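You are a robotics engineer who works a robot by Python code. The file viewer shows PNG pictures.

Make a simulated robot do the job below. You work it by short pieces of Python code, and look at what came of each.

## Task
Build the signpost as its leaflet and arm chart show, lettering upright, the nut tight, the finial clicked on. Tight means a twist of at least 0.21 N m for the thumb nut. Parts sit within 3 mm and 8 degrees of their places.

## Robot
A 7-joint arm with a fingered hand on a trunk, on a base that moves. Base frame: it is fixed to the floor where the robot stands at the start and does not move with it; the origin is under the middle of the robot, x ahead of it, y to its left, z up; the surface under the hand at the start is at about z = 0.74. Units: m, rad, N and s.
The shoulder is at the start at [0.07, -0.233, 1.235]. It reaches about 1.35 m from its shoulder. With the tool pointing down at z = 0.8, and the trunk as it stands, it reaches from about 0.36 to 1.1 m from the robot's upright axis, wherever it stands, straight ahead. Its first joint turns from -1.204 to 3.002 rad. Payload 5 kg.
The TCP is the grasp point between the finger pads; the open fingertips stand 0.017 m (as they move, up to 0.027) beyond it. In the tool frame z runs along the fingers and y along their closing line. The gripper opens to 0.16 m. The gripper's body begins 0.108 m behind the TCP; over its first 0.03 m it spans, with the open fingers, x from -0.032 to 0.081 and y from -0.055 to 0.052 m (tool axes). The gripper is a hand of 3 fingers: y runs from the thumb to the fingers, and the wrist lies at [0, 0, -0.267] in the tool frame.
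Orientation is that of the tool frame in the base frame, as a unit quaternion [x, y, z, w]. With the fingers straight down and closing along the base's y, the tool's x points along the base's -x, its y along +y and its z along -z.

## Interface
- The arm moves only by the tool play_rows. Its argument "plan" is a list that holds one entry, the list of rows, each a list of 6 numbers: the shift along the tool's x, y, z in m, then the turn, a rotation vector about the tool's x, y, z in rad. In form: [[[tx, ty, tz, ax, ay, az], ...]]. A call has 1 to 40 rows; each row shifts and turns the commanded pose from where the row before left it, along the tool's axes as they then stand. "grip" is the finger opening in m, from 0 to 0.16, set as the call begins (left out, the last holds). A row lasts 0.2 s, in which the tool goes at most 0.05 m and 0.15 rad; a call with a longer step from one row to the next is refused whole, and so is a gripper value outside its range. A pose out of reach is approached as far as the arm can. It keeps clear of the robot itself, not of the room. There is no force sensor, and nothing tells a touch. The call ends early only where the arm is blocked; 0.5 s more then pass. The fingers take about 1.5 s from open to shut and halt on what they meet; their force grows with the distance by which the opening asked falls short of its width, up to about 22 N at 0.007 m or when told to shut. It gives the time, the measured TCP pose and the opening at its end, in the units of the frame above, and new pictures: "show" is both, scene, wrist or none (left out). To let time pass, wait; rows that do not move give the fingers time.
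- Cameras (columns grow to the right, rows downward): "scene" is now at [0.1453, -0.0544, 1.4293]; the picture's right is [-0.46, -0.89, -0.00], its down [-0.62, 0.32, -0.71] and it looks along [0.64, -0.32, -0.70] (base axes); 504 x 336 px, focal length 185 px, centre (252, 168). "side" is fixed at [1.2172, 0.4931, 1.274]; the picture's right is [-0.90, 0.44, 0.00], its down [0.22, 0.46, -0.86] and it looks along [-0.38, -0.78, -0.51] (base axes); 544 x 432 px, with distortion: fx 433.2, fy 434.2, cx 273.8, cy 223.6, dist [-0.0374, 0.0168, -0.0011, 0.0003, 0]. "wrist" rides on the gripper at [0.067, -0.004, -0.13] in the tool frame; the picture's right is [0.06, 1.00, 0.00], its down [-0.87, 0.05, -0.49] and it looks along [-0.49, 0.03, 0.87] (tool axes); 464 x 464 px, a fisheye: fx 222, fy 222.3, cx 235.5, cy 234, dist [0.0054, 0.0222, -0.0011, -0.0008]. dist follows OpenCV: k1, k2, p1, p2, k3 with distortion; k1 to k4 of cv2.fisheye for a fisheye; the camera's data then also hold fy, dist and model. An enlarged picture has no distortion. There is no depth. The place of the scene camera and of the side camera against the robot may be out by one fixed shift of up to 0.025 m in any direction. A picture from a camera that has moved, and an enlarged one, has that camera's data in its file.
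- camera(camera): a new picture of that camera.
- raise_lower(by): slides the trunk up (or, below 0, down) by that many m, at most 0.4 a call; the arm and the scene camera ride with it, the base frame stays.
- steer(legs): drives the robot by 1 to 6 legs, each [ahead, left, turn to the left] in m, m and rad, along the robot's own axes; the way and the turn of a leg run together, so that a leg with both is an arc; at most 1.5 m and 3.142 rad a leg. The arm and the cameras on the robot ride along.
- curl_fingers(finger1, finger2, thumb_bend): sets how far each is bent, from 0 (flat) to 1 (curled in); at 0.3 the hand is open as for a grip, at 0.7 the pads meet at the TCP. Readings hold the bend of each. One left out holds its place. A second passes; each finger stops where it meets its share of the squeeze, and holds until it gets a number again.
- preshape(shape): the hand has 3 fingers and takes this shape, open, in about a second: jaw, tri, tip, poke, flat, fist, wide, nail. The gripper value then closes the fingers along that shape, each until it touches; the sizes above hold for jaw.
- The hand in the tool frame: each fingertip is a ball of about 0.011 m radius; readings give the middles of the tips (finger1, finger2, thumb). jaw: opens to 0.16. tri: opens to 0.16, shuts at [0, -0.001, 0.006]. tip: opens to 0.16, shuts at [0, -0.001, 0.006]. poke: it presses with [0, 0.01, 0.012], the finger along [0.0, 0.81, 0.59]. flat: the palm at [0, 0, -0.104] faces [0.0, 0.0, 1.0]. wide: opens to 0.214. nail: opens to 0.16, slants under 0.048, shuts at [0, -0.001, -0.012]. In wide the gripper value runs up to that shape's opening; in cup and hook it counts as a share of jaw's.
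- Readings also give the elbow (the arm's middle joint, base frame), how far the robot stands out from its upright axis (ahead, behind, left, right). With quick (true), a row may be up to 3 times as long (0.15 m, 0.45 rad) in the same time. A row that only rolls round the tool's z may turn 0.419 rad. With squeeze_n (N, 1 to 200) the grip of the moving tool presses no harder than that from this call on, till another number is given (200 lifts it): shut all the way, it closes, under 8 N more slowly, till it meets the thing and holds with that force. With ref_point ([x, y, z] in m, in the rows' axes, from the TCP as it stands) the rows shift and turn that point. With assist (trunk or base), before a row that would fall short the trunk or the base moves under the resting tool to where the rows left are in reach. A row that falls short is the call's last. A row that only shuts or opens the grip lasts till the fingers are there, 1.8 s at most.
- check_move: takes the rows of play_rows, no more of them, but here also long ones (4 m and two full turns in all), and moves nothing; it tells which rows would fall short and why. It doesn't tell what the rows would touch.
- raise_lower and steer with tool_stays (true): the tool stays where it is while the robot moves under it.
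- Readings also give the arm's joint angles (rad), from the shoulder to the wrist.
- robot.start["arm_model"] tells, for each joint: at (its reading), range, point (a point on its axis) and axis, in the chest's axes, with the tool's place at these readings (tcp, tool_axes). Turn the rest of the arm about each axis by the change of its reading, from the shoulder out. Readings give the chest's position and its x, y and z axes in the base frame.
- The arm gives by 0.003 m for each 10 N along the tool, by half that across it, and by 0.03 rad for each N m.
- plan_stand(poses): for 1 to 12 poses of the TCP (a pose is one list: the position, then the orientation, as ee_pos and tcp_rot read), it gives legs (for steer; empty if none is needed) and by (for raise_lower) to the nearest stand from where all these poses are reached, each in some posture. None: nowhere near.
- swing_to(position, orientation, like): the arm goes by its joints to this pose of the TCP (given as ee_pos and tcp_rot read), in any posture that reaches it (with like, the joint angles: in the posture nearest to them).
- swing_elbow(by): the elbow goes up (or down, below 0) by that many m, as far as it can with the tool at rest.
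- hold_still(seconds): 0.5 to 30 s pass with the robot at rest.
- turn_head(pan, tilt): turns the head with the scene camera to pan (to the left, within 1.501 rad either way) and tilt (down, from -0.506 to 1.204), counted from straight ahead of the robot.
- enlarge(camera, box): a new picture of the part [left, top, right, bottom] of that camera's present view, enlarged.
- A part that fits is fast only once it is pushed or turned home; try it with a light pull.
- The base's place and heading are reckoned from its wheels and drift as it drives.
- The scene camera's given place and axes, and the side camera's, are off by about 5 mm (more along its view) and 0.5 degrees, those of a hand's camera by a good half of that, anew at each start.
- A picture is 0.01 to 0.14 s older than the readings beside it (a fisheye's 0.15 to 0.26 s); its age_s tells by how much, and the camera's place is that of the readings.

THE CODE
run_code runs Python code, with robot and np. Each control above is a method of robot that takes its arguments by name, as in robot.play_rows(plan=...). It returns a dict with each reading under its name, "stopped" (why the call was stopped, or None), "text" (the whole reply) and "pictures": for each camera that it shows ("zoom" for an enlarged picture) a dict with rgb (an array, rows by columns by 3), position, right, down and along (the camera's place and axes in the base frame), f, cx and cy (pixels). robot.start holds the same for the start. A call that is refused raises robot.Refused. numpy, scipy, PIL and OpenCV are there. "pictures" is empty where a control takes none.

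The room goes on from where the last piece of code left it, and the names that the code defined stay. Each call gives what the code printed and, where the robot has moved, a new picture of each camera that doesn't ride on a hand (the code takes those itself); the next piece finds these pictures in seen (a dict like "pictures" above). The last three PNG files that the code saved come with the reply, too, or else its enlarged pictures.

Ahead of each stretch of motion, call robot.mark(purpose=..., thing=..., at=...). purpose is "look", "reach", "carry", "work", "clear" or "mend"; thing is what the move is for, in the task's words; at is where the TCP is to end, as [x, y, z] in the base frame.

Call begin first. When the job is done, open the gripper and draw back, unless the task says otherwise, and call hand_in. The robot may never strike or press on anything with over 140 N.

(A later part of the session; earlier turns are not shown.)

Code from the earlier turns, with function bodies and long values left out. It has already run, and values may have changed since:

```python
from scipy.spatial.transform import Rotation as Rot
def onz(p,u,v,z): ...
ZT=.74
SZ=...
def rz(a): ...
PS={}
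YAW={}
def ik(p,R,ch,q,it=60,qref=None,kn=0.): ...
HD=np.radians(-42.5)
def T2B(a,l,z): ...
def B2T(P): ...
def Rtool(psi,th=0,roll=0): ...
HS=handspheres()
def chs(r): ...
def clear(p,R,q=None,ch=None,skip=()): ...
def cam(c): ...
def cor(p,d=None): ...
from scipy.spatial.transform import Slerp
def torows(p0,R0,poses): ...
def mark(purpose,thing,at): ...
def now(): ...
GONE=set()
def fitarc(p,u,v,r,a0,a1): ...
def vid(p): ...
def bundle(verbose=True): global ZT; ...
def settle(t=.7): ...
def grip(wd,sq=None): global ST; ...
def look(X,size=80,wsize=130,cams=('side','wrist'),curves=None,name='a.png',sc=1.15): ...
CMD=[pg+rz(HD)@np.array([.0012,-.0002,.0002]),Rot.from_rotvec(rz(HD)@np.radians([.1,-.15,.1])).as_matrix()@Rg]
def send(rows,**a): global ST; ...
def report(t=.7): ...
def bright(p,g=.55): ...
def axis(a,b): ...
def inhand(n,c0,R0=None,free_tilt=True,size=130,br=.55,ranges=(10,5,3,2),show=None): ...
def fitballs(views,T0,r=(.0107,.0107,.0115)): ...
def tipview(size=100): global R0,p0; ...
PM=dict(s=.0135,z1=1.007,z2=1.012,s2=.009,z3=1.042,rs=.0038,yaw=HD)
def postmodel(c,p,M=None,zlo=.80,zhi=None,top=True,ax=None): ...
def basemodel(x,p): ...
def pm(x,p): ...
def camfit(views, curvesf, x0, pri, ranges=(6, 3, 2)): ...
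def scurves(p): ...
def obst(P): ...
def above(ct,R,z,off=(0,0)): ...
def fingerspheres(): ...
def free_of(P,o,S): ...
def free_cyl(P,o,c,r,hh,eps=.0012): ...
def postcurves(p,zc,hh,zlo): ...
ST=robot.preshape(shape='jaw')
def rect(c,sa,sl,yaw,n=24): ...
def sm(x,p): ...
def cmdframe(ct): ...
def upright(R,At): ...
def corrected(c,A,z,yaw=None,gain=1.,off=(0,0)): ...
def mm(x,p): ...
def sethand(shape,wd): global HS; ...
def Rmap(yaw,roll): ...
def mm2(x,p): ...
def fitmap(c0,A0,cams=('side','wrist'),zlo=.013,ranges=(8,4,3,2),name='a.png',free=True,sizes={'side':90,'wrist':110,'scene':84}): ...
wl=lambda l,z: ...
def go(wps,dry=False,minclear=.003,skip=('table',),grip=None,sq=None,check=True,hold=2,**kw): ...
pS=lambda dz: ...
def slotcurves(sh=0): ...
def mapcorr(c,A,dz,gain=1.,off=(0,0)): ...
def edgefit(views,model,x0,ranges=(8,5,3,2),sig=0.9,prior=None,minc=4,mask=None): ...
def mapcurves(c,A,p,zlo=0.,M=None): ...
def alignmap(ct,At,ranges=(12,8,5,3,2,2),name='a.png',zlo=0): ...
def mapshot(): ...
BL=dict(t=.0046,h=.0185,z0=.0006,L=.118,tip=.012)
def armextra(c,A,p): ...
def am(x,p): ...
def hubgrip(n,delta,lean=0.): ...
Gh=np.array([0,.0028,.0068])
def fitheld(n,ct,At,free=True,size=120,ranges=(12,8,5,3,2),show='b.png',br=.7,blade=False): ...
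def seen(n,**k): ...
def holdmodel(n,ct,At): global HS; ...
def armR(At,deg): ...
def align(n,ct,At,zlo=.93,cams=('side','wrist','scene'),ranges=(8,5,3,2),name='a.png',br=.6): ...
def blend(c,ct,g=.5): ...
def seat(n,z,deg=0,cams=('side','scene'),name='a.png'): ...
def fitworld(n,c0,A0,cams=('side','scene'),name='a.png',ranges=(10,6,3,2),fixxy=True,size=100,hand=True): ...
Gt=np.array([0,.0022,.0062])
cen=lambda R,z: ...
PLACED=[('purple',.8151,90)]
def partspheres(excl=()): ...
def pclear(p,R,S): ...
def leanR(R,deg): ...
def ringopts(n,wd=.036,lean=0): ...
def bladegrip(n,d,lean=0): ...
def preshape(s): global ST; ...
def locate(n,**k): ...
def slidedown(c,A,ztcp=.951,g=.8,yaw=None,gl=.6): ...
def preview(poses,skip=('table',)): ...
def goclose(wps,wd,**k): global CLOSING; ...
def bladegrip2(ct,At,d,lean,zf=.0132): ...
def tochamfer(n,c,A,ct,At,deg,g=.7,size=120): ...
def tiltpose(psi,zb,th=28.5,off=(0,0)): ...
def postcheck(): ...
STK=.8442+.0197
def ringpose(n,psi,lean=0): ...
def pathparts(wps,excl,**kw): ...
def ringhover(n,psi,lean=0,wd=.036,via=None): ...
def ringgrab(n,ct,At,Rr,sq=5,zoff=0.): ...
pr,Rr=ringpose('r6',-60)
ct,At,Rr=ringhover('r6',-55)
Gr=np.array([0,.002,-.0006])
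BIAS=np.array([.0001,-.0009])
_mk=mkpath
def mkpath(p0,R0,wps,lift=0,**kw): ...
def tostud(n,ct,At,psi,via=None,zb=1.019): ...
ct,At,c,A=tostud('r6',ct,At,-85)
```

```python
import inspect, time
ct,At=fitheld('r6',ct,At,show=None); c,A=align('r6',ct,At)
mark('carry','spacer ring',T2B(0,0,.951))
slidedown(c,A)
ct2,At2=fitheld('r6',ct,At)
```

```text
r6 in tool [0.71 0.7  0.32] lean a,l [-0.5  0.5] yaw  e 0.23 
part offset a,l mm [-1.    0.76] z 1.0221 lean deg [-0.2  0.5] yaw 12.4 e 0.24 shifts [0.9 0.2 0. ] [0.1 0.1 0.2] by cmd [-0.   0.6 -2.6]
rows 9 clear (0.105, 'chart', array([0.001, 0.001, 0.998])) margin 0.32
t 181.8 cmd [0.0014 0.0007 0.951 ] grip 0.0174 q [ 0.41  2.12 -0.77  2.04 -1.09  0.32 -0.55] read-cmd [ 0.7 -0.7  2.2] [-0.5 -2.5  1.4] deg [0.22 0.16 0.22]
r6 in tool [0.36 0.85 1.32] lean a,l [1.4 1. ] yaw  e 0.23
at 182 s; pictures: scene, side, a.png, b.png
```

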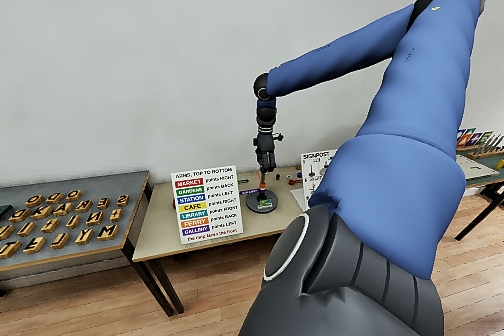

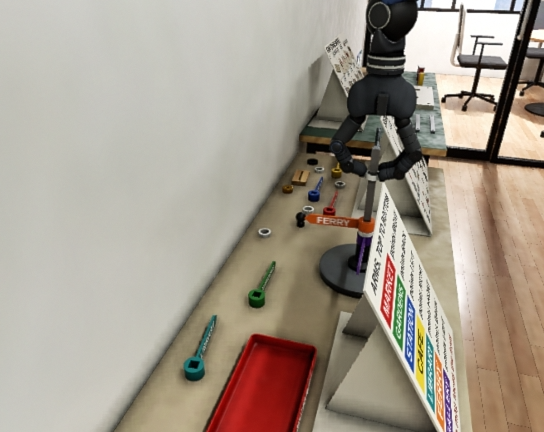

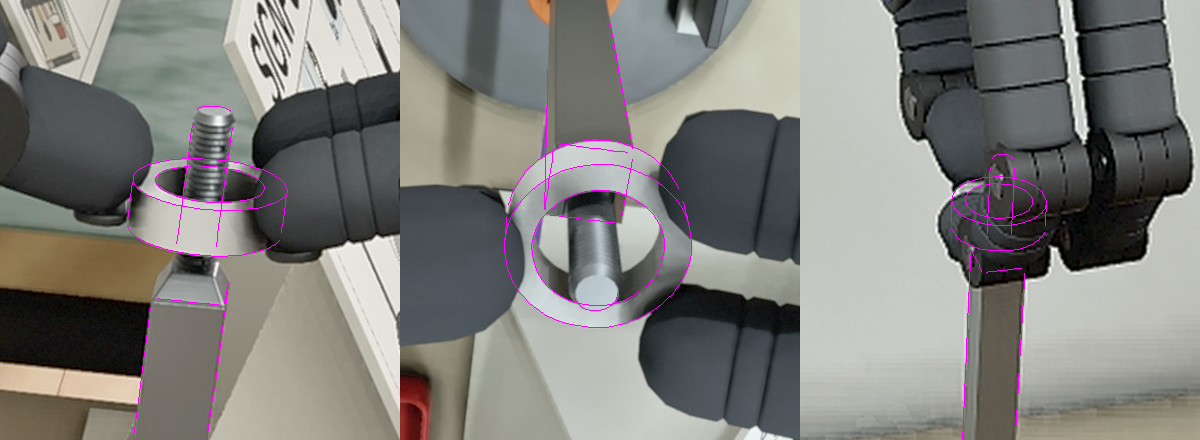

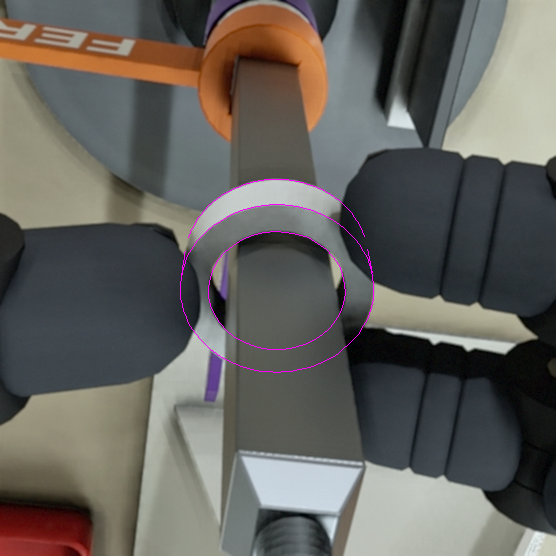

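```python
mark('clear','spacer ring',CMD[0])
preshape('jaw'); print(ST['t'],ST['grip_width'],ST['stopped'])
time.sleep(.5)
c,A=fitworld('r6',T2B(0,0,STK),np.eye(3),size=90)
print({k:B2T(v).round(4).tolist() for k,v in PS.items()})
```

```text
182.7 0.1589 None
r6 at [0.0001 0.0006 0.8637] lean [2.6 0.7] yaw 42.2 e 0.23
{'r1': [0.1827, -0.4779, 0.7397], 'r2': [0.105, -0.3924, 0.7397], 'r3': [0.1588, -0.2184, 0.7397], 'r4': [0.0984, -0.1448, 0.7397], 'r5': [0.2318, -0.0809, 0.7397], 'r6': [0.1573, -0.0852, 0.7397], 'cap': [0.2155, -0.5347, 0.7397], 'nut': [0.2394, -0.3164, 0.7397], 'yellow': [0.126, -0.4584, 0.7397], 'blue': [0.1596, -0.29, 0.7397], 'red': [0.1035, -0.2105, 0.7397], 'orange': [0.215, -0.1275, 0.7397], 'purple': [0.2228, 0.0816, 0.7397], 'green': [0.1734, 0.1509, 0.7397], 'teal': [0.2128, 0.3351, 0.7397], 'sleeve': [0.232, 0.1666, 0.7397], 'collar': [0.0954, 0.1921, 0.7397], 'finial': [0.1612, -0.1462, 0.7397]}
at 183 s; pictures: scene, side, a.png
```

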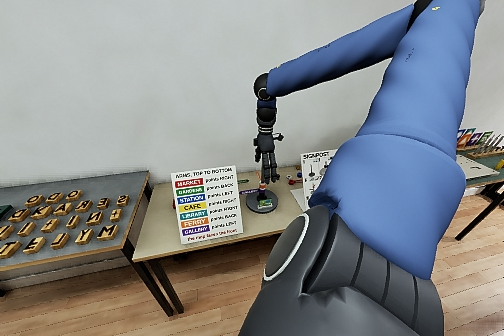

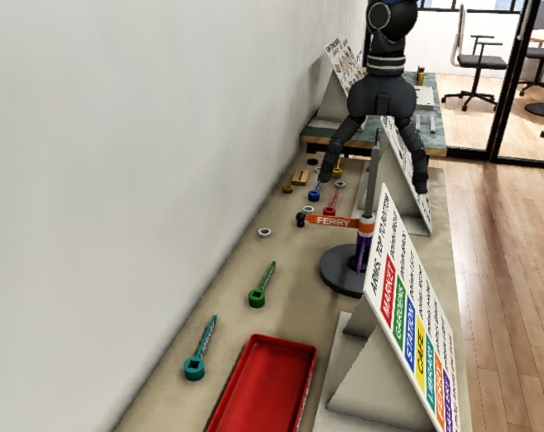

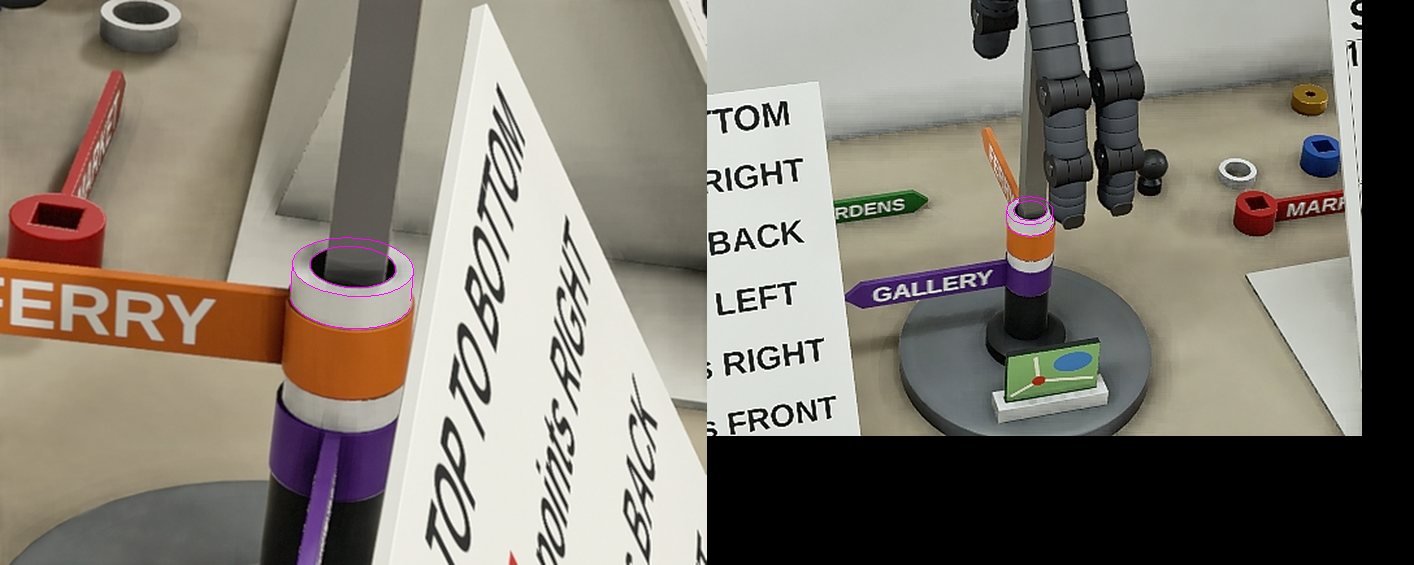

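```python
STK=.8731
n='teal'
c,A=fitworld(n,PS[n],rz(YAW[n]),cams=('side',),fixxy=False,size=140,hand=False)
sethand('jaw',.036); S=partspheres((n,))
ch=chs(ST); q0=np.array(ST['joint angles'])
def chain(poses,q=None):
    q=np.array(ST['joint angles']) if q is None else q
    for p,R in poses: q,e=ik(p,R,ch,q,it=25)
    return q,e
for d in (-45,-38,-32,32,38,45):
  for lean in (0,4,8):
    Rh=hubgrip(n,d,lean); ph=PS[n]+[0,0,.0145]-Rh@Gh
    wps=[(T2B(0,0,1.09),CMD[1]),(ph+[0,0,.3],Rh),(ph,Rh)]
    q,e=chain(mkpath(*CMD,wps))
    cl=min(clear(ph+[0,0,z],Rh,q if z==0 else None,ch,skip=('table',)) for z in (0,.05,.1,.2))
    At_=Rh.T@rz(YAW[n]); Rp=armR(At_,180)
    q2,e2=chain(mkpath(ph,Rh,[(ph+[0,0,.3],Rh),(T2B(0,0,1.08),Rp),(T2B(0,0,.951),Rp)]),q)
    print(d,lean,cl,round(pclear(ph,Rh,S),3),'q7',q[6].round(2),round(e,4),'post q7',q2[6].round(2),round(e2,4),clear(T2B(0,0,.951),Rp,q2,ch,skip=('table','post')))
```

```text
teal at [0.2119 0.3364 0.7416] lean [-0.3  0.2] yaw -83.2 e 0.23
-45 0 (0.004, 'wall') 0.117 q7 1.93 0.0003 post q7 3.0 0.1206 (0.076, 'chart')
-45 4 (0.009, 'wall') 0.116 q7 1.97 0.0 post q7 3.0 0.131 (0.072, 'chart')
-45 8 (0.013, 'wall') 0.115 q7 2.0 0.0 post q7 3.0 0.1411 (0.069, 'chart')
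-38 0 (0.009, 'wall') 0.113 q7 1.81 0.0 post q7 3.0 0.0824 (0.082, 'chart')
-38 4 (0.013, 'wall') 0.112 q7 1.85 0.0 post q7 3.0 0.0927 (0.079, 'chart')
-38 8 (0.018, 'wall') 0.111 q7 1.88 0.0 post q7 3.0 0.1027 (0.075, 'chart')
-32 0 (0.014, 'wall') 0.111 q7 1.71 0.0 post q7 3.0 0.0498 (0.088, 'chart')
-32 4 (0.018, 'wall') 0.11 q7 1.75 0.0 post q7 3.0 0.06 (0.085, 'chart')
-32 8 (0.022, 'wall') 0.109 q7 1.78 0.0 post q7 3.0 0.07 (0.077, 'chart')
32 0 (0.005, 'wall') 0.138 q7 0.62 0.0 post q7 2.07 0.0 (0.092, 'chart')
32 4 (0.013, 'wall') 0.137 q7 0.66 0.0 post q7 2.1 0.0 (0.089, 'chart')
32 8 (0.019, 'wall') 0.137 q7 0.69 0.0 post q7 2.13 0.0 (0.08, 'chart')
38 0 (0.003, 'wall') 0.142 q7 0.52 0.0 post q7 1.97 0.0 (0.087, 'chart')
38 4 (0.01, 'wall') 0.141 q7 0.55 0.0 post q7 2.0 0.0 (0.084, 'chart')
38 8 (0.014, 'wall') 0.141 q7 0.59 0.0 post q7 2.02 0.0 (0.081, 'chart')
45 0 (0.001, 'wall') 0.147 q7 0.4 0.0 post q7 1.85 0.0 (0.08, 'chart')
45 4 (0.005, 'wall') 0.146 q7 0.44 0.0 post q7 1.87 0.0 (0.077, 'chart')
45 8 (0.009, 'wall') 0.146 q7 0.47 0.0 post q7 1.9 0.0 (0.075, 'chart')
at 183 s; pictures: a.png
```

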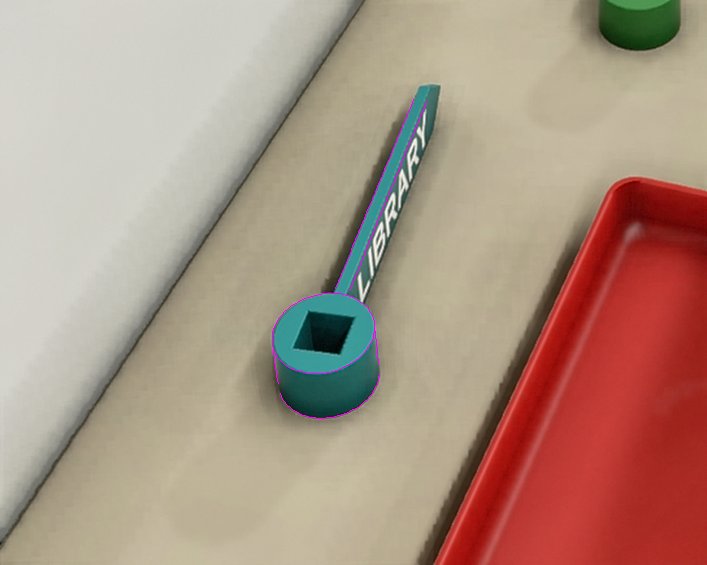

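```python
s=cor(cam('side')); sc_=cor(cam('scene'))
for uv in [(252,335),(318,347),(207,430),(230,380)]:
    print([B2T(onz(s,*uv,ZT+h_)).round(3).tolist() for h_ in (.015,.025)])
n='teal'; PS[n]=np.r_[c[:2],ZT]; YAW[n]=PM['yaw']+np.radians(-83.2)
Rh=hubgrip(n,38,3.5); ph=PS[n]+[0,0,.0145]-Rh@Gh
Rm=Slerp([0,1],Rot.from_matrix([CMD[1],Rh]))([.5]).as_matrix()[0]
wps=[(T2B(.002,.006,1.02),CMD[1]),(T2B(.09,.11,1.075),Rm),(ph+T2B(-.012,-.01,.17)-T2B(0,0,0),Rh),(ph+[0,0,.04],Rh)]
CLOSING=(.159,.036)
go(wps,dry=True,v=.045,ease=3.5,rnd=.03)
CLOSING=None; sethand('jaw',.036)
P=B2T(ph+HS[:,:3]@Rh.T); print(np.c_[P,HS[:,3]][-12:].round(3))
```

```text
[[0.149, 0.246, 0.755], [0.146, 0.256, 0.765]]
[[0.039, 0.241, 0.755], [0.038, 0.25, 0.765]]
[[0.15, 0.427, 0.755], [0.146, 0.433, 0.765]]
[[0.151, 0.342, 0.755], [0.147, 0.35, 0.765]]
rows 18 clear (0.01, 'wall', array([0.214, 0.334, 0.801])) margin 0.14
[[0.183 0.344 0.753 0.011]
 [0.169 0.357 0.773 0.012]
 [0.158 0.366 0.81  0.013]
 [0.166 0.356 0.836 0.014]
 [0.204 0.366 0.755 0.011]
 [0.19  0.378 0.775 0.012]
 [0.179 0.387 0.811 0.013]
 [0.187 0.377 0.838 0.014]
 [0.234 0.314 0.756 0.011]
 [0.241 0.306 0.778 0.012]
 [0.254 0.291 0.816 0.013]
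 [0.241 0.302 0.841 0.014]]
at 183 s; pictures: scene, side
```

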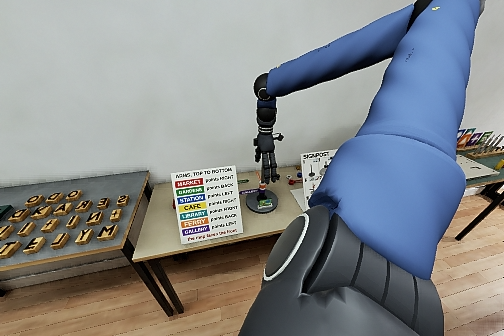

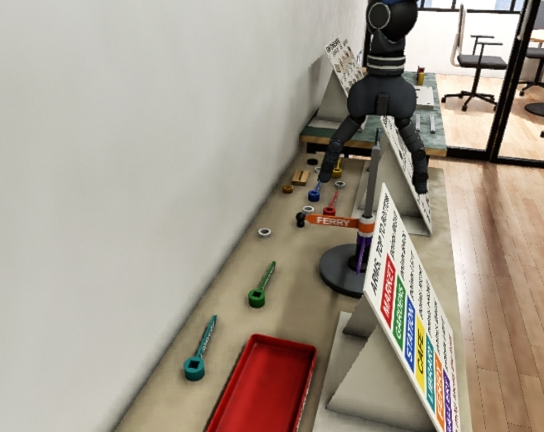

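```python
mark('reach','LIBRARY arm',ph)
goclose(wps,.036,v=.045,ease=3.5,rnd=.03,sq=200)
ct,At=locate(n,show='b.png'); print(B2T(cmdframe(ct)),B2T(PS[n]))
look(PS[n]+[0,0,.04],size=200,cams=('side',))
```

```text
rows 18 clear (0.01, 'wall', array([0.214, 0.334, 0.801])) margin 0.14
t 186.9 cmd [0.2135 0.3344 0.8011] grip 0.0373 q [-0.98  2.26  0.28  1.44 -0.78  0.4   0.58] read-cmd [-0.5 -2.3  2. ] [-0.6 -1.5  1.4] deg [0.25 0.42 0.31]
teal in tool [-0.02  2.79 62.29] lean a,l [-0. -0.] yaw -86.8 e 0.41 
[0.2154 0.3364 0.7388] [0.2119 0.3364 0.7397]
at 187 s; pictures: scene, side, b.png, a.png
```

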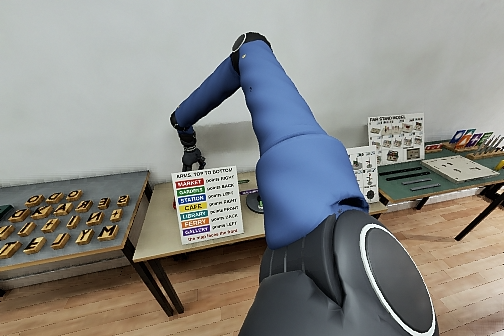

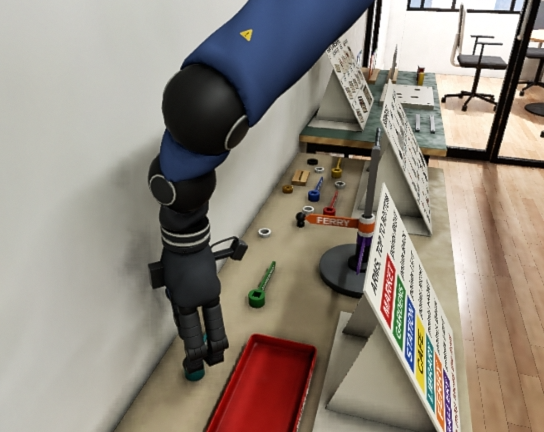

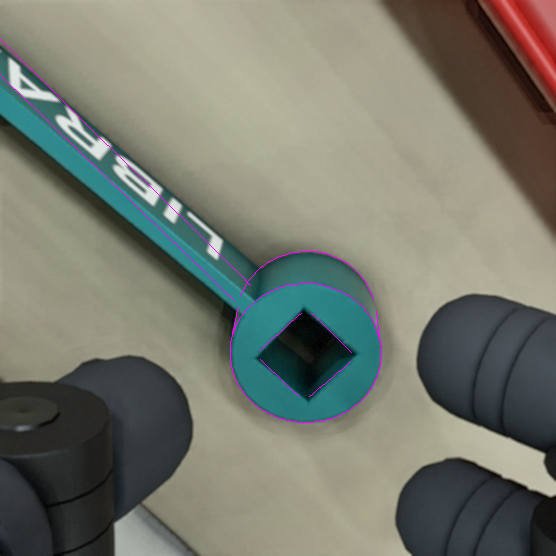

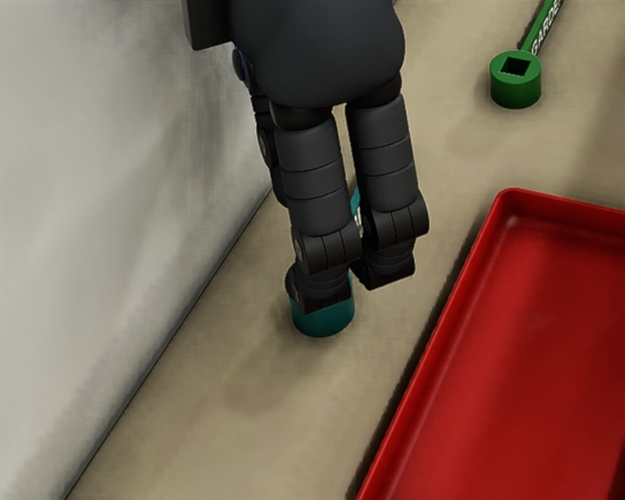

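```python
p0,Rt=now()
for dy in (-3,3,6):
    r_=fitheld(n,ct,Rt.T@rz(YAW[n]+np.radians(dy)),free=False,ranges=(6,4,2),show='b.png' if dy==3 else None)
print(np.degrees(YAW[n]-HD))
```

```text
teal in tool [ 0.01  2.82 62.03] lean a,l [-0. -0.] yaw -86.3 e 0.47 
teal in tool [-0.03  2.83 62.1 ] lean a,l [-0. -0.] yaw -80.9 e 0.35 
teal in tool [-0.06  2.78 62.24] lean a,l [-0. -0.] yaw -78.1 e 0.46 
-82.82999999999998
at 187 s; pictures: b.png
```

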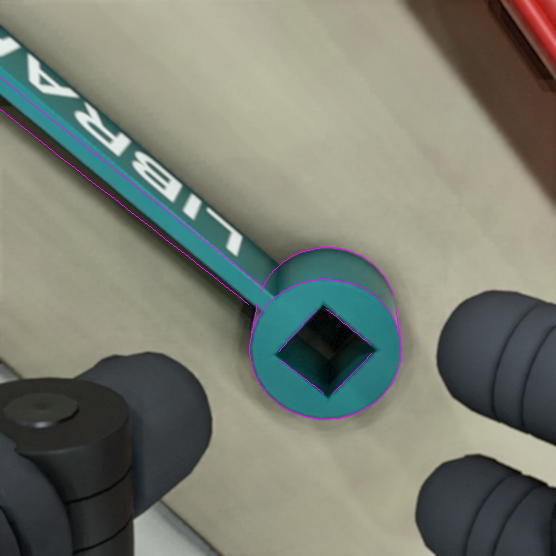

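```python
def armextra(c,A,p):
    """square hole and the blade's outline edges; A[:,0] runs along the blade"""
    hh=SZ['hub'][1]; out=[]; s=.0145/2
    C=[c+A@np.array([i*s,j*s,hh]) for i,j in [(1,1),(-1,1),(-1,-1),(1,-1)]]
    out+=[np.linspace(C[k]*.9+C[(k+1)%4]*.1,C[k]*.1+C[(k+1)%4]*.9,14) for k in range(4)]
    d=A.T@(np.array(p['position'])-c)
    for sg in(-1,1):
        z=BL['z0']+(0 if sg*d[1]>BL['t']/2 else BL['h'])
        out.append(c+np.linspace([.020,sg*BL['t']/2,z],[BL['L']-BL['tip']-.003,sg*BL['t']/2,z],30)@A.T)
    return out
ct,At=fitheld(n,ct,Rt.T@rz(YAW[n]),free=False,ranges=(6,4,2),show=None)
cw=cmdframe(ct); cw[2]=cw[2]*.5+(ZT+.0005)*.5; cw[:2]=cw[:2]*.85+PS[n][:2]*.15
ph=cw+[0,0,.0148]-Rh@Gh; print(B2T(ph))
go([(ph+[0,0,.02],Rh),(ph,Rh)],v=.014,ease=2.5,rnd=.004,hold=0,minclear=0.002)
ct,At=fitheld(n,Rh.T@(cw-ph),At,free=False,ranges=(10,6,4,2),show='b.png'); print(ST['fingertips'], Gh+Rh.T@[0,0,-.0145])
```

```text
teal in tool [-0.08  2.85 62.18] lean a,l [-0. -0.] yaw -82.6 e 0.26 
[0.2164 0.3345 0.7613]
rows 6 clear (0.008, 'wall', array([0.216, 0.335, 0.778])) margin 0.09
t 188.3 cmd [0.2164 0.3345 0.7613] grip 0.0373 q [-1.05  2.26  0.29  1.41 -0.74  0.38  0.59] read-cmd [-3.3 -2.  -0.7] [-1.3 -3.3  1.8] deg [0.22 0.5  0.23]
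teal in tool [-0.87  2.65 24.16] lean a,l [0. 0.] yaw -82.6 e 0.31 
[[0.0149, 0.0274, 0.0058], [-0.0144, 0.0279, 0.0063], [-0.0005, -0.0303, 0.0052]] [0.0006 0.0034 0.0213]
at 188 s; pictures: scene, side, b.png
```

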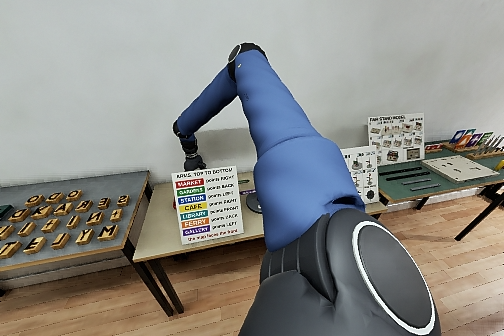

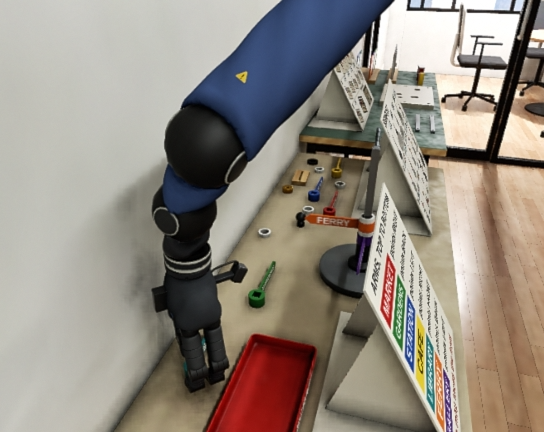

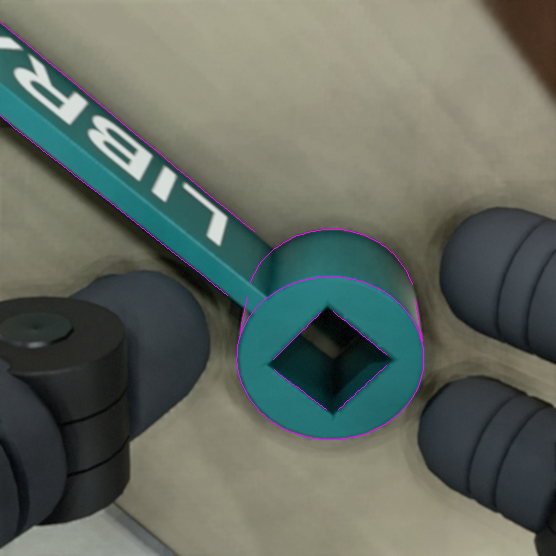

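```python
tg=Gh+Rh.T@[0,0,-.0145]; d=(ct-tg); print(d)
go([(CMD[0]+CMD[1]@d*.95,Rh)],v=.004,ease=0,rnd=0,hold=0,minclear=.002)
ct,At=fitheld(n,tg,At,free=False,ranges=(10,6,4,2),show=None)
assert ct[2]<.0228
grip(0,sq=12); GONE.add(n); sethand('jaw',.027)
ct,At=fitheld(n,ct,At,ranges=(12,8,5,3,2))
```

```text
[-0.0015 -0.0008  0.0029]
rows 1 clear (0.006, 'wall', array([0.218, 0.335, 0.759])) margin 0.09
t 189.0 cmd [0.2181 0.335  0.7586] grip 0.0373 q [-1.06  2.26  0.3   1.4  -0.73  0.39  0.59] read-cmd [-2.2 -1.6  1.5] [-3.1 -2.4  2.4] deg [0.27 0.53 0.24]
teal in tool [ 1.28  3.66 19.17] lean a,l [ 0.1 -0. ] yaw -82.5 e 0.34 
t 190.1 grip 0.0235 bend [0.64, 0.65, 0.64] tips [[14.7, 22.8, 6.0], [-15.4, 20.7, 6.8], [0.5, -22.5, 4.5]] tcp [0.2159 0.333  0.7601] None
teal in tool [ 1.54  3.39 19.12] lean a,l [-0.3 -0.2] yaw -81.9 e 0.28
at 190 s; pictures: scene, side, b.png
```

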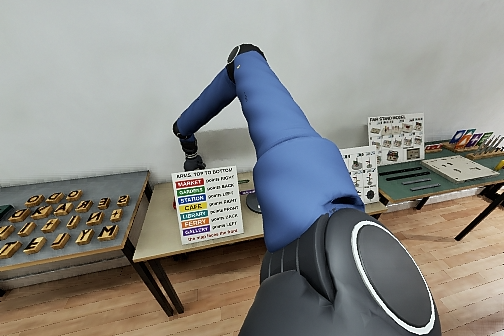

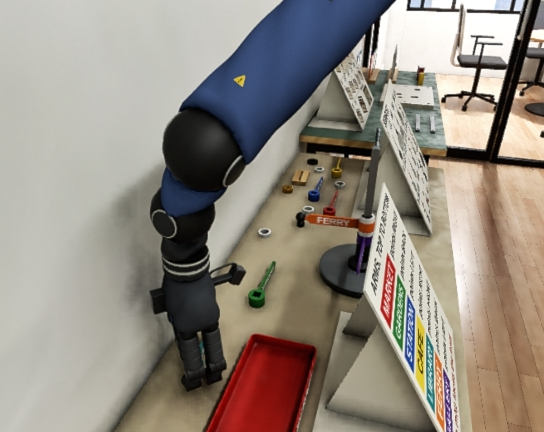

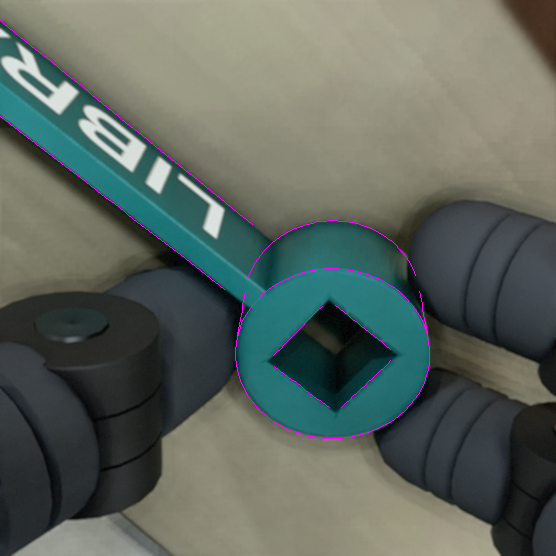

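```python
def armtopost(n,ct,At,deg,via,zb=1.052,dry=False,w=.14):
    Rp=armR(At,deg); sethand('jaw',.027); holdmodel(n,ct,At); ab=lambda z:above(ct,Rp,z,-BIAS)
    wps=via(Rp)+[(ab(1.08),Rp),(ab(zb),Rp)]
    print('parts',pathparts(wps[1:],(n,)) if 0 else '')
    go(wps,rnd=.025,ease=4,minclear=-.006,lift=2,w=w,dry=dry)
    return Rp
mid=lambda R0,R1,k:Slerp([0,1],Rot.from_matrix([R0,R1]))([k]).as_matrix()[0]
via=lambda Rp:[(T2B(.20,.32,.87),CMD[1]),(T2B(.14,.2,1.07),mid(CMD[1],Rp,.35)),(T2B(.05,.07,1.115),mid(CMD[1],Rp,.85))]
Rp=armtopost(n,ct,At,180,via,dry=True)
for p,R in mkpath(*CMD,via(Rp)+[(above(ct,Rp,1.08),Rp),(above(ct,Rp,1.052),Rp)],rnd=.025,ease=4,lift=2,w=.14): print(B2T(p).round(3),clear(p,R,skip=('table',)))
```

```text
parts 
rows 22 clear (0.003, 'post', array([-0.002, -0.002,  1.071])) margin 0.0
[0.218 0.335 0.767] (0.006, 'wall')
[0.218 0.335 0.775] (0.006, 'wall')
[0.217 0.334 0.782] (0.008, 'wall')
[0.212 0.33  0.805] (0.012, 'wall')
[0.205 0.324 0.844] (0.02, 'wall')
[0.195 0.311 0.885] (0.03, 'wall')
[0.184 0.289 0.922] (0.043, 'wall')
[0.173 0.267 0.959] (0.057, 'wall')
[0.162 0.245 0.995] (0.071, 'wall')
[0.151 0.223 1.032] (0.082, 'wall')
[0.139 0.2   1.067] (0.093, 'wall')
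[0.125 0.178 1.078] (0.094, 'post')
[0.11  0.157 1.085] (0.074, 'post')
[0.096 0.136 1.092] (0.062, 'post')
[0.081 0.115 1.1  ] (0.06, 'post')
[0.066 0.094 1.107] (0.065, 'post')
[0.051 0.071 1.113] (0.067, 'post')
[0.028 0.039 1.108] (0.049, 'post')
[0.01  0.014 1.102] (0.036, 'post')
[-0.001 -0.001  1.09 ] (0.021, 'post')
[-0.002 -0.002  1.076] (0.008, 'post')
[-0.002 -0.002  1.071] (0.003, 'post')
at 190 s; pictures: scene, side
```

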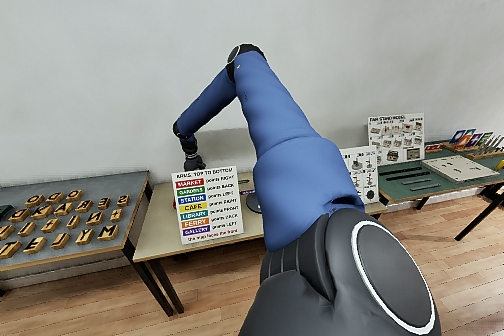

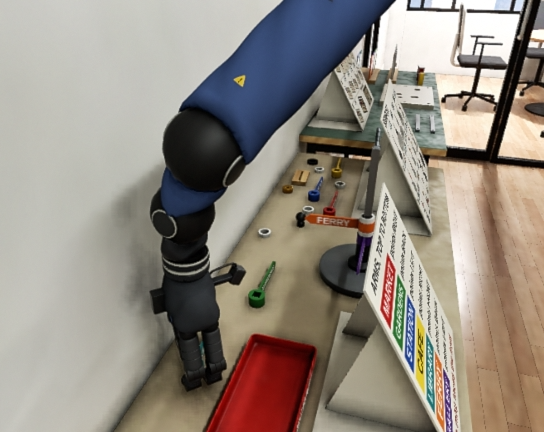

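```python
mark('carry','LIBRARY arm',T2B(0,0,.952))
Rp=armtopost(n,ct,At,180,via)
ct,At=fitheld(n,ct,At); c,A=align(n,ct,At)
```

```text
parts 
rows 22 clear (0.003, 'post', array([-0.002, -0.002,  1.071])) margin 0.0
t 195.0 cmd [-0.0017 -0.0015  1.0713] grip 0.022 q [ 0.36  2.25 -0.59  2.02 -1.21  0.48  1.99] read-cmd [ 1.4 -1.6  4. ] [ 1.1 -1.3  2.3] deg [-0.16  0.36  0.26]
teal in tool [ 0.7   4.28 18.62] lean a,l [0.4 2.9] yaw 181.6 e 0.39 
part offset a,l mm [ 1.06 -0.2 ] z 1.0552 lean deg [0.2 2.8] yaw 181.4 e 0.29 shifts [ 1.3 -0.6  1.4] [-0.   0.   0.3] by cmd [ 1.1  0.8 -2.7]
at 195 s; pictures: scene, side, b.png, a.png
```

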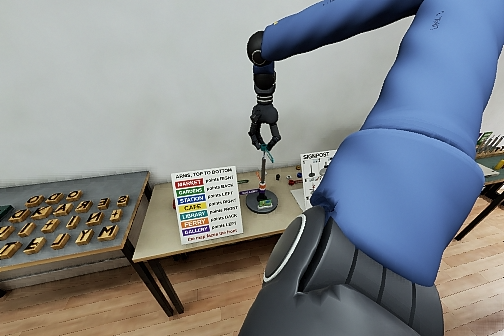

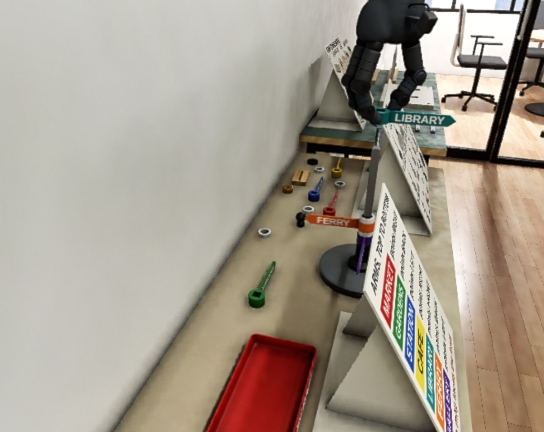

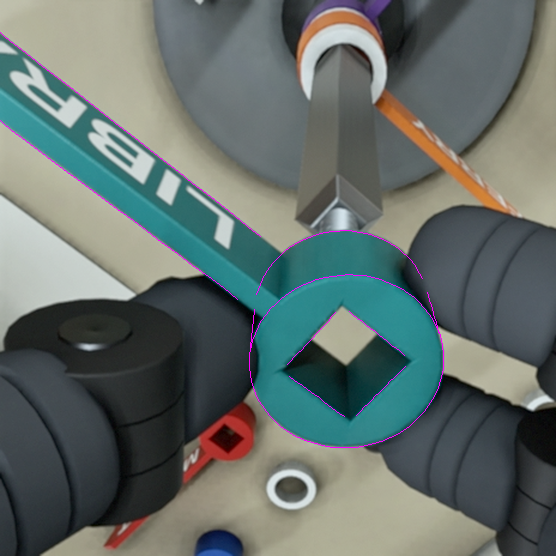

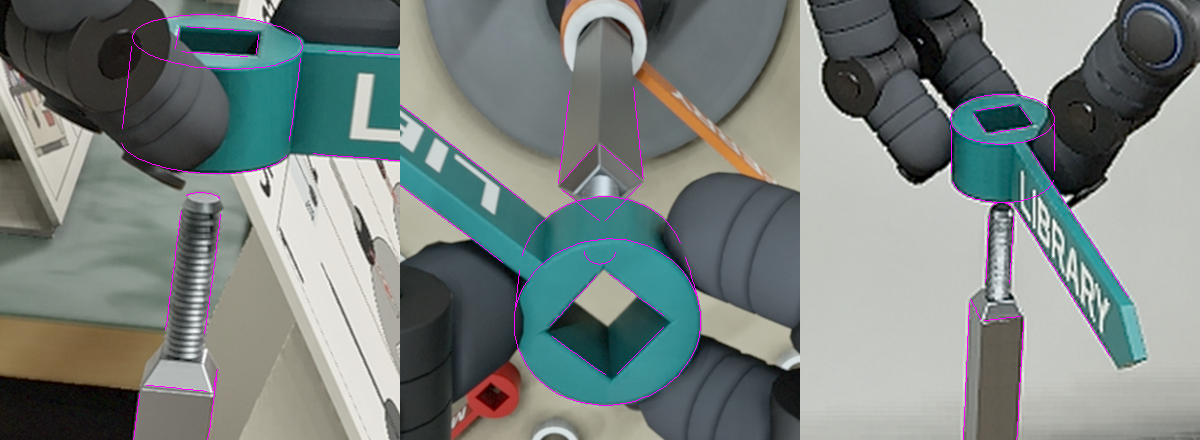

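```python
ct,At,c,A=tochamfer(n,c,A,ct,At,180)
```

```text
rows 8 clear (0.101, 'chart', array([-0.003, -0.002,  1.036])) margin 0.26
t 197.3 cmd [-0.0029 -0.0024  1.0348] grip 0.0225 q [ 0.43  2.21 -0.67  2.04 -1.16  0.44  2.02] read-cmd [-0.2 -2.1  2.6] [-0.1 -1.3  2.1] deg [-0.03  0.63  0.07]
teal in tool [ 0.54  4.32 18.89] lean a,l [-0.7 -1.4] yaw 180.3 e 0.28 
part offset a,l mm [-1.93 -0.85] z 1.0195 lean deg [-0.4 -1.5] yaw 179.9 e 0.3 shifts [ 1.6 -0.5 -0.8] [0.1 0.2 0.2] by cmd [ 0.2  0.7 -3.7]
at 197 s; pictures: scene, side, a.png
```

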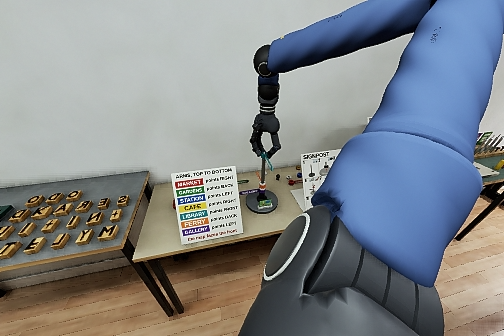

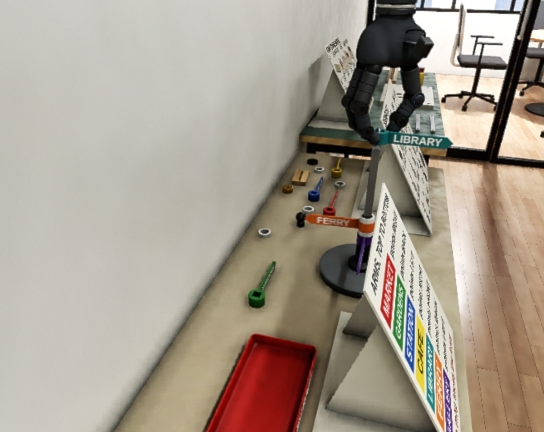

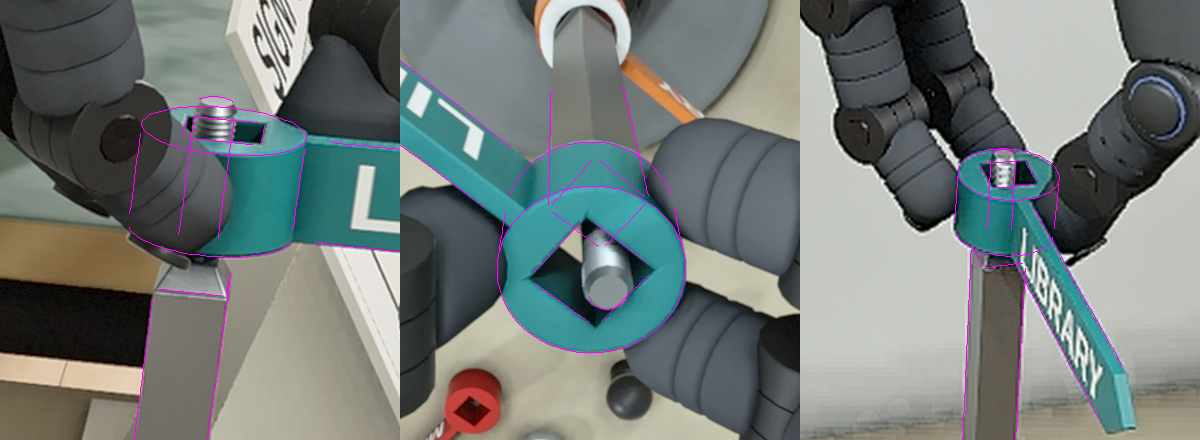

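```python
yw=PM['yaw']+np.pi
pA,RA=corrected(c,A,1.0155,yw,gain=.65,off=B2T(c)[:2]*.25); pB=pA.copy(); pB[2]-=.028
go([(pA,RA),(pB,RA)],v=.009,w=.02,ease=2.5,rnd=0,skip=('table','post'),hold=0)
ct,At=fitheld(n,ct,At,show=None); c,A=align(n,ct,At)
```

```text
rows 7 clear (0.092, 'chart', array([-0.001, -0.001,  1.004])) margin 0.3
t 199.2 cmd [-0.0014 -0.0015  1.0028] grip 0.0225 q [ 0.4   2.18 -0.7   2.04 -1.13  0.39  2.04] read-cmd [-0.7 -3.1  3.1] [ 0.2 -2.   2.5] deg [ 0.13  0.35 -0.09]
teal in tool [ 0.53  4.43 18.86] lean a,l [-1.1 -0.5] yaw 180.5 e 0.26 
part offset a,l mm [ 0.03 -0.26] z 0.9861 lean deg [-0.6 -0.3] yaw 180.0 e 0.38 shifts [ 0.7 -1.4  0.9] [0.1 0.  0.1] by cmd [ 1.7  1.3 -2.2]
at 199 s; pictures: scene, side, a.png
```

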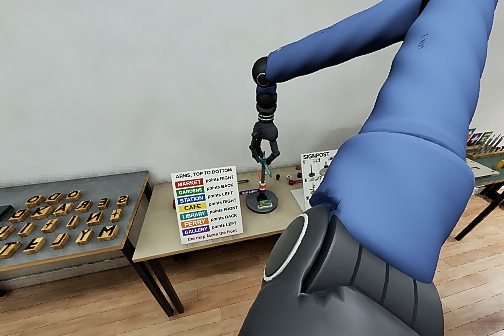

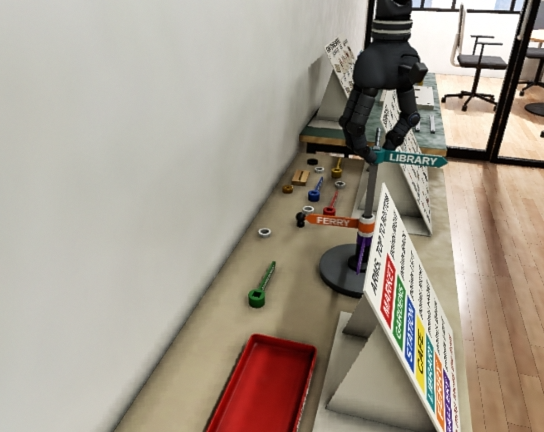

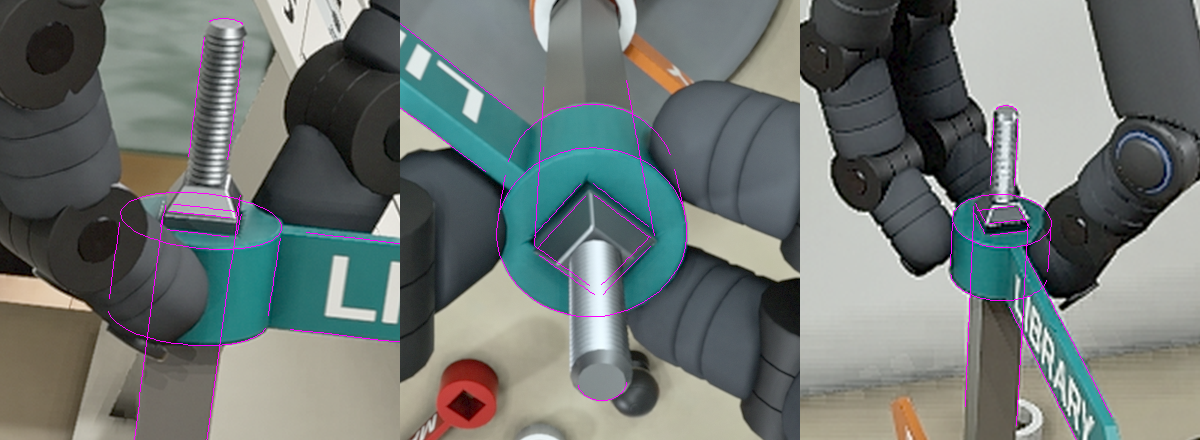

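```python
pB=CMD[0].copy(); pB[2]=.951
go([(pB,CMD[1])],v=.013,ease=2.5,rnd=0,skip=('table','post'),hold=0)
ct,At=fitheld(n,ct,At,show=None)
grip(.044); sethand('jaw',.044)
L=look(T2B(0,0,.91),size=130,cams=('side','scene'))
```

```text
rows 7 clear (0.089, 'chart', array([-0.001, -0.001,  0.958])) margin 0.34
t 201.0 cmd [-0.0014 -0.0015  0.951 ] grip 0.0225 q [ 0.4   2.12 -0.76  2.05 -1.09  0.31  2.05] read-cmd [-0.6 -3.3  3.9] [-0.9 -2.1  2.6] deg [ 0.07  0.32 -0.18]
teal in tool [ 0.44  4.49 19.01] lean a,l [-1.3 -0.5] yaw 180.6 e 0.19 
t 202.2 grip 0.0432 bend [0.59, 0.59, 0.6] tips [[15.6, 34.4, 6.3], [-15.4, 31.4, 6.0], [-0.1, -32.9, 4.9]] tcp [-0.0021 -0.0047  0.9552] None
at 202 s; pictures: scene, side, a.png
```

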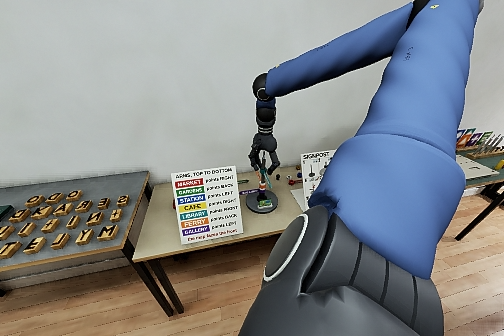

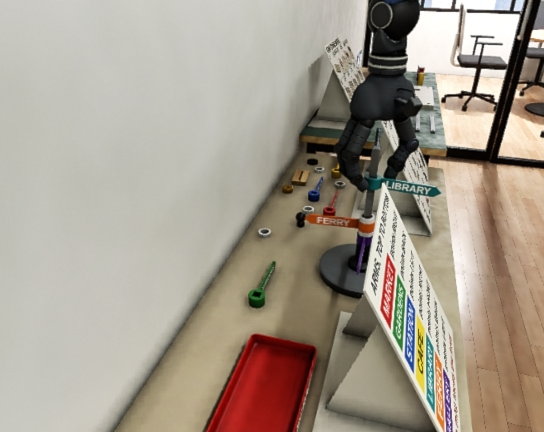

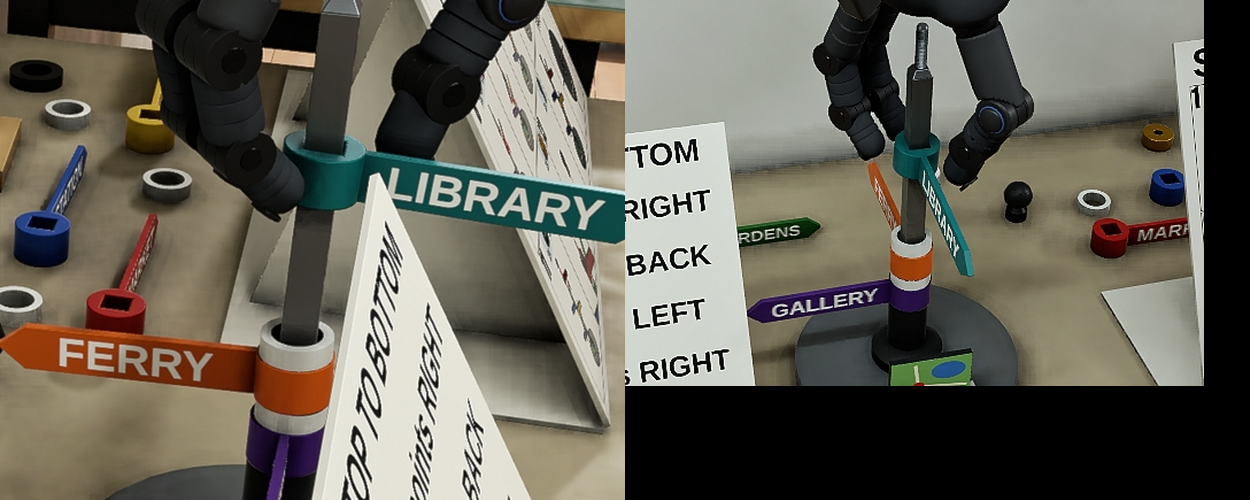

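```python
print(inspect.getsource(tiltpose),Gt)
c,A=fitworld(n,T2B(0,0,.933),rz(yw),cams=('side','scene','wrist'))
zb=c[2]; sethand('jaw',.044)
ch=chs(ST)
for psi in (128,140,150,160,170,180):
    p1,R1=tiltpose(psi,zb); p2,R2=tiltpose(psi,STK)
    poses=mkpath(*CMD,[(p1,R1),(p2,R2)],v=.01,w=.08,rnd=0,ease=0)
    rows=torows(*CMD,poses)
    q,e=chain(poses)
    print(psi,min(clear(p,R,skip=('table','post')) for p,R in poses),clear(p2,R2,q,ch,skip=('table','post')),min(clear(p,R,skip=('table','chart','leaf','wall')) for p,R in poses),q.round(2),round(e,4),robot.check_move(plan=[rows])['text'][:150])
```

```text
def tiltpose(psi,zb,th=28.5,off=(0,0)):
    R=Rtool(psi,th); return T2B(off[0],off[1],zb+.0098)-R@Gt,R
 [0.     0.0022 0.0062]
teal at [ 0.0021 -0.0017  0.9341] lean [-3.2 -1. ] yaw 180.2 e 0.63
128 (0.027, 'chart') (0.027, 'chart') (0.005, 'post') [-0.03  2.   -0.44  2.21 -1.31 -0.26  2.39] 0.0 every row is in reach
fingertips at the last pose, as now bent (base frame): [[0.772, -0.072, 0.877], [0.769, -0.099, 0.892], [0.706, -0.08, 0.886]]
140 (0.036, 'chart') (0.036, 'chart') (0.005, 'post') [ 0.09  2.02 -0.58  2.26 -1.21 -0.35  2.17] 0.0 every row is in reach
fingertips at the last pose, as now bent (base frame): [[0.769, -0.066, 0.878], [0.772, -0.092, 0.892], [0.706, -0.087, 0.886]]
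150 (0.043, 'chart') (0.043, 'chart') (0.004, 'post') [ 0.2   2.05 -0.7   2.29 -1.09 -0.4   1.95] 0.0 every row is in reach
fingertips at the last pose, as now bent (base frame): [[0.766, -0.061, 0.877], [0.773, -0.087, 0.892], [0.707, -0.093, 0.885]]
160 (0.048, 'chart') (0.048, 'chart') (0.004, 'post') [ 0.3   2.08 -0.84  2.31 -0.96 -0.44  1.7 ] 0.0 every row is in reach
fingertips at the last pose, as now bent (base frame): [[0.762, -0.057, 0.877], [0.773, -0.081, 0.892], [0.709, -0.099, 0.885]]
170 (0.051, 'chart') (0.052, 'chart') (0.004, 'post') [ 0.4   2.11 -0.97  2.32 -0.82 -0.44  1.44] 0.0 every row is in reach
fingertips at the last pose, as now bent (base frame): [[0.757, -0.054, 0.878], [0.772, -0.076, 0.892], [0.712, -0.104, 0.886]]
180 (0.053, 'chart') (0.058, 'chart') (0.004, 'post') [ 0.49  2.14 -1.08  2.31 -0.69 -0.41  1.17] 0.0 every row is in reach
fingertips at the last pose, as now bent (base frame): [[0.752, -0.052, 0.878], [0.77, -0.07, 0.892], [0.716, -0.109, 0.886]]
at 202 s; pictures: scene, side
```

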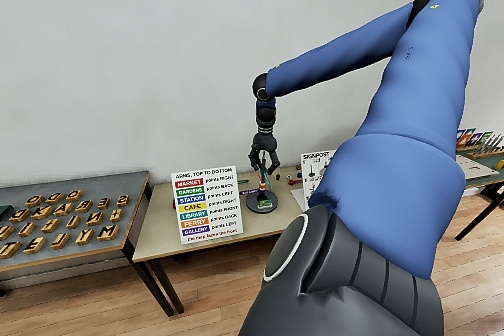

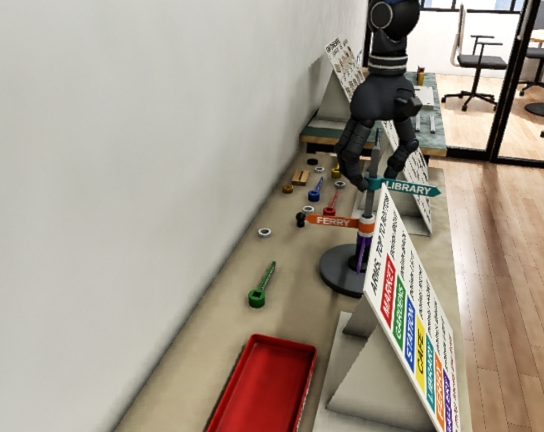

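```python
p1,R1=tiltpose(175,zb-.0015,off=(.0008,.0008))
mark('reach','LIBRARY arm',p1)
go([(p1,R1)],v=.01,w=.11,rnd=0,ease=2,skip=('table','post'),hold=0)
p0,Rt=now()
ct,At=fitheld(n,CMD[1].T@(c-CMD[0]),Rt.T@A,ranges=(14,8,5,3,2))
print('hub centre in tool',(ct+At[:,2]*.0098).round(4),'want',Gt, ST['fingertips'])
L=look(T2B(0,0,.98),size=160,cams=('side','scene'))
```

```text
rows 11 clear (0.052, 'chart', array([-0.002, -0.001,  0.949])) margin 0.16
t 204.7 cmd [-0.0023 -0.0011  0.9478] grip 0.0434 q [ 0.48  2.22 -0.94  2.35 -0.82 -0.31  1.34] read-cmd [-2.  -1.4  1.6] [-1.3 -2.3  1.7] deg [0.06 0.44 0.1 ]
teal in tool [ 3.56  3.17 16.36] lean a,l [-1.7 -1.3] yaw 181.3 e 0.31 
hub centre in tool [-0.0008  0.0029  0.0076] want [0.     0.0022 0.0062] [[0.0156, 0.0344, 0.0063], [-0.0148, 0.0331, 0.0054], [-0.0001, -0.0329, 0.0049]]
at 205 s; pictures: scene, side, b.png, a.png
```

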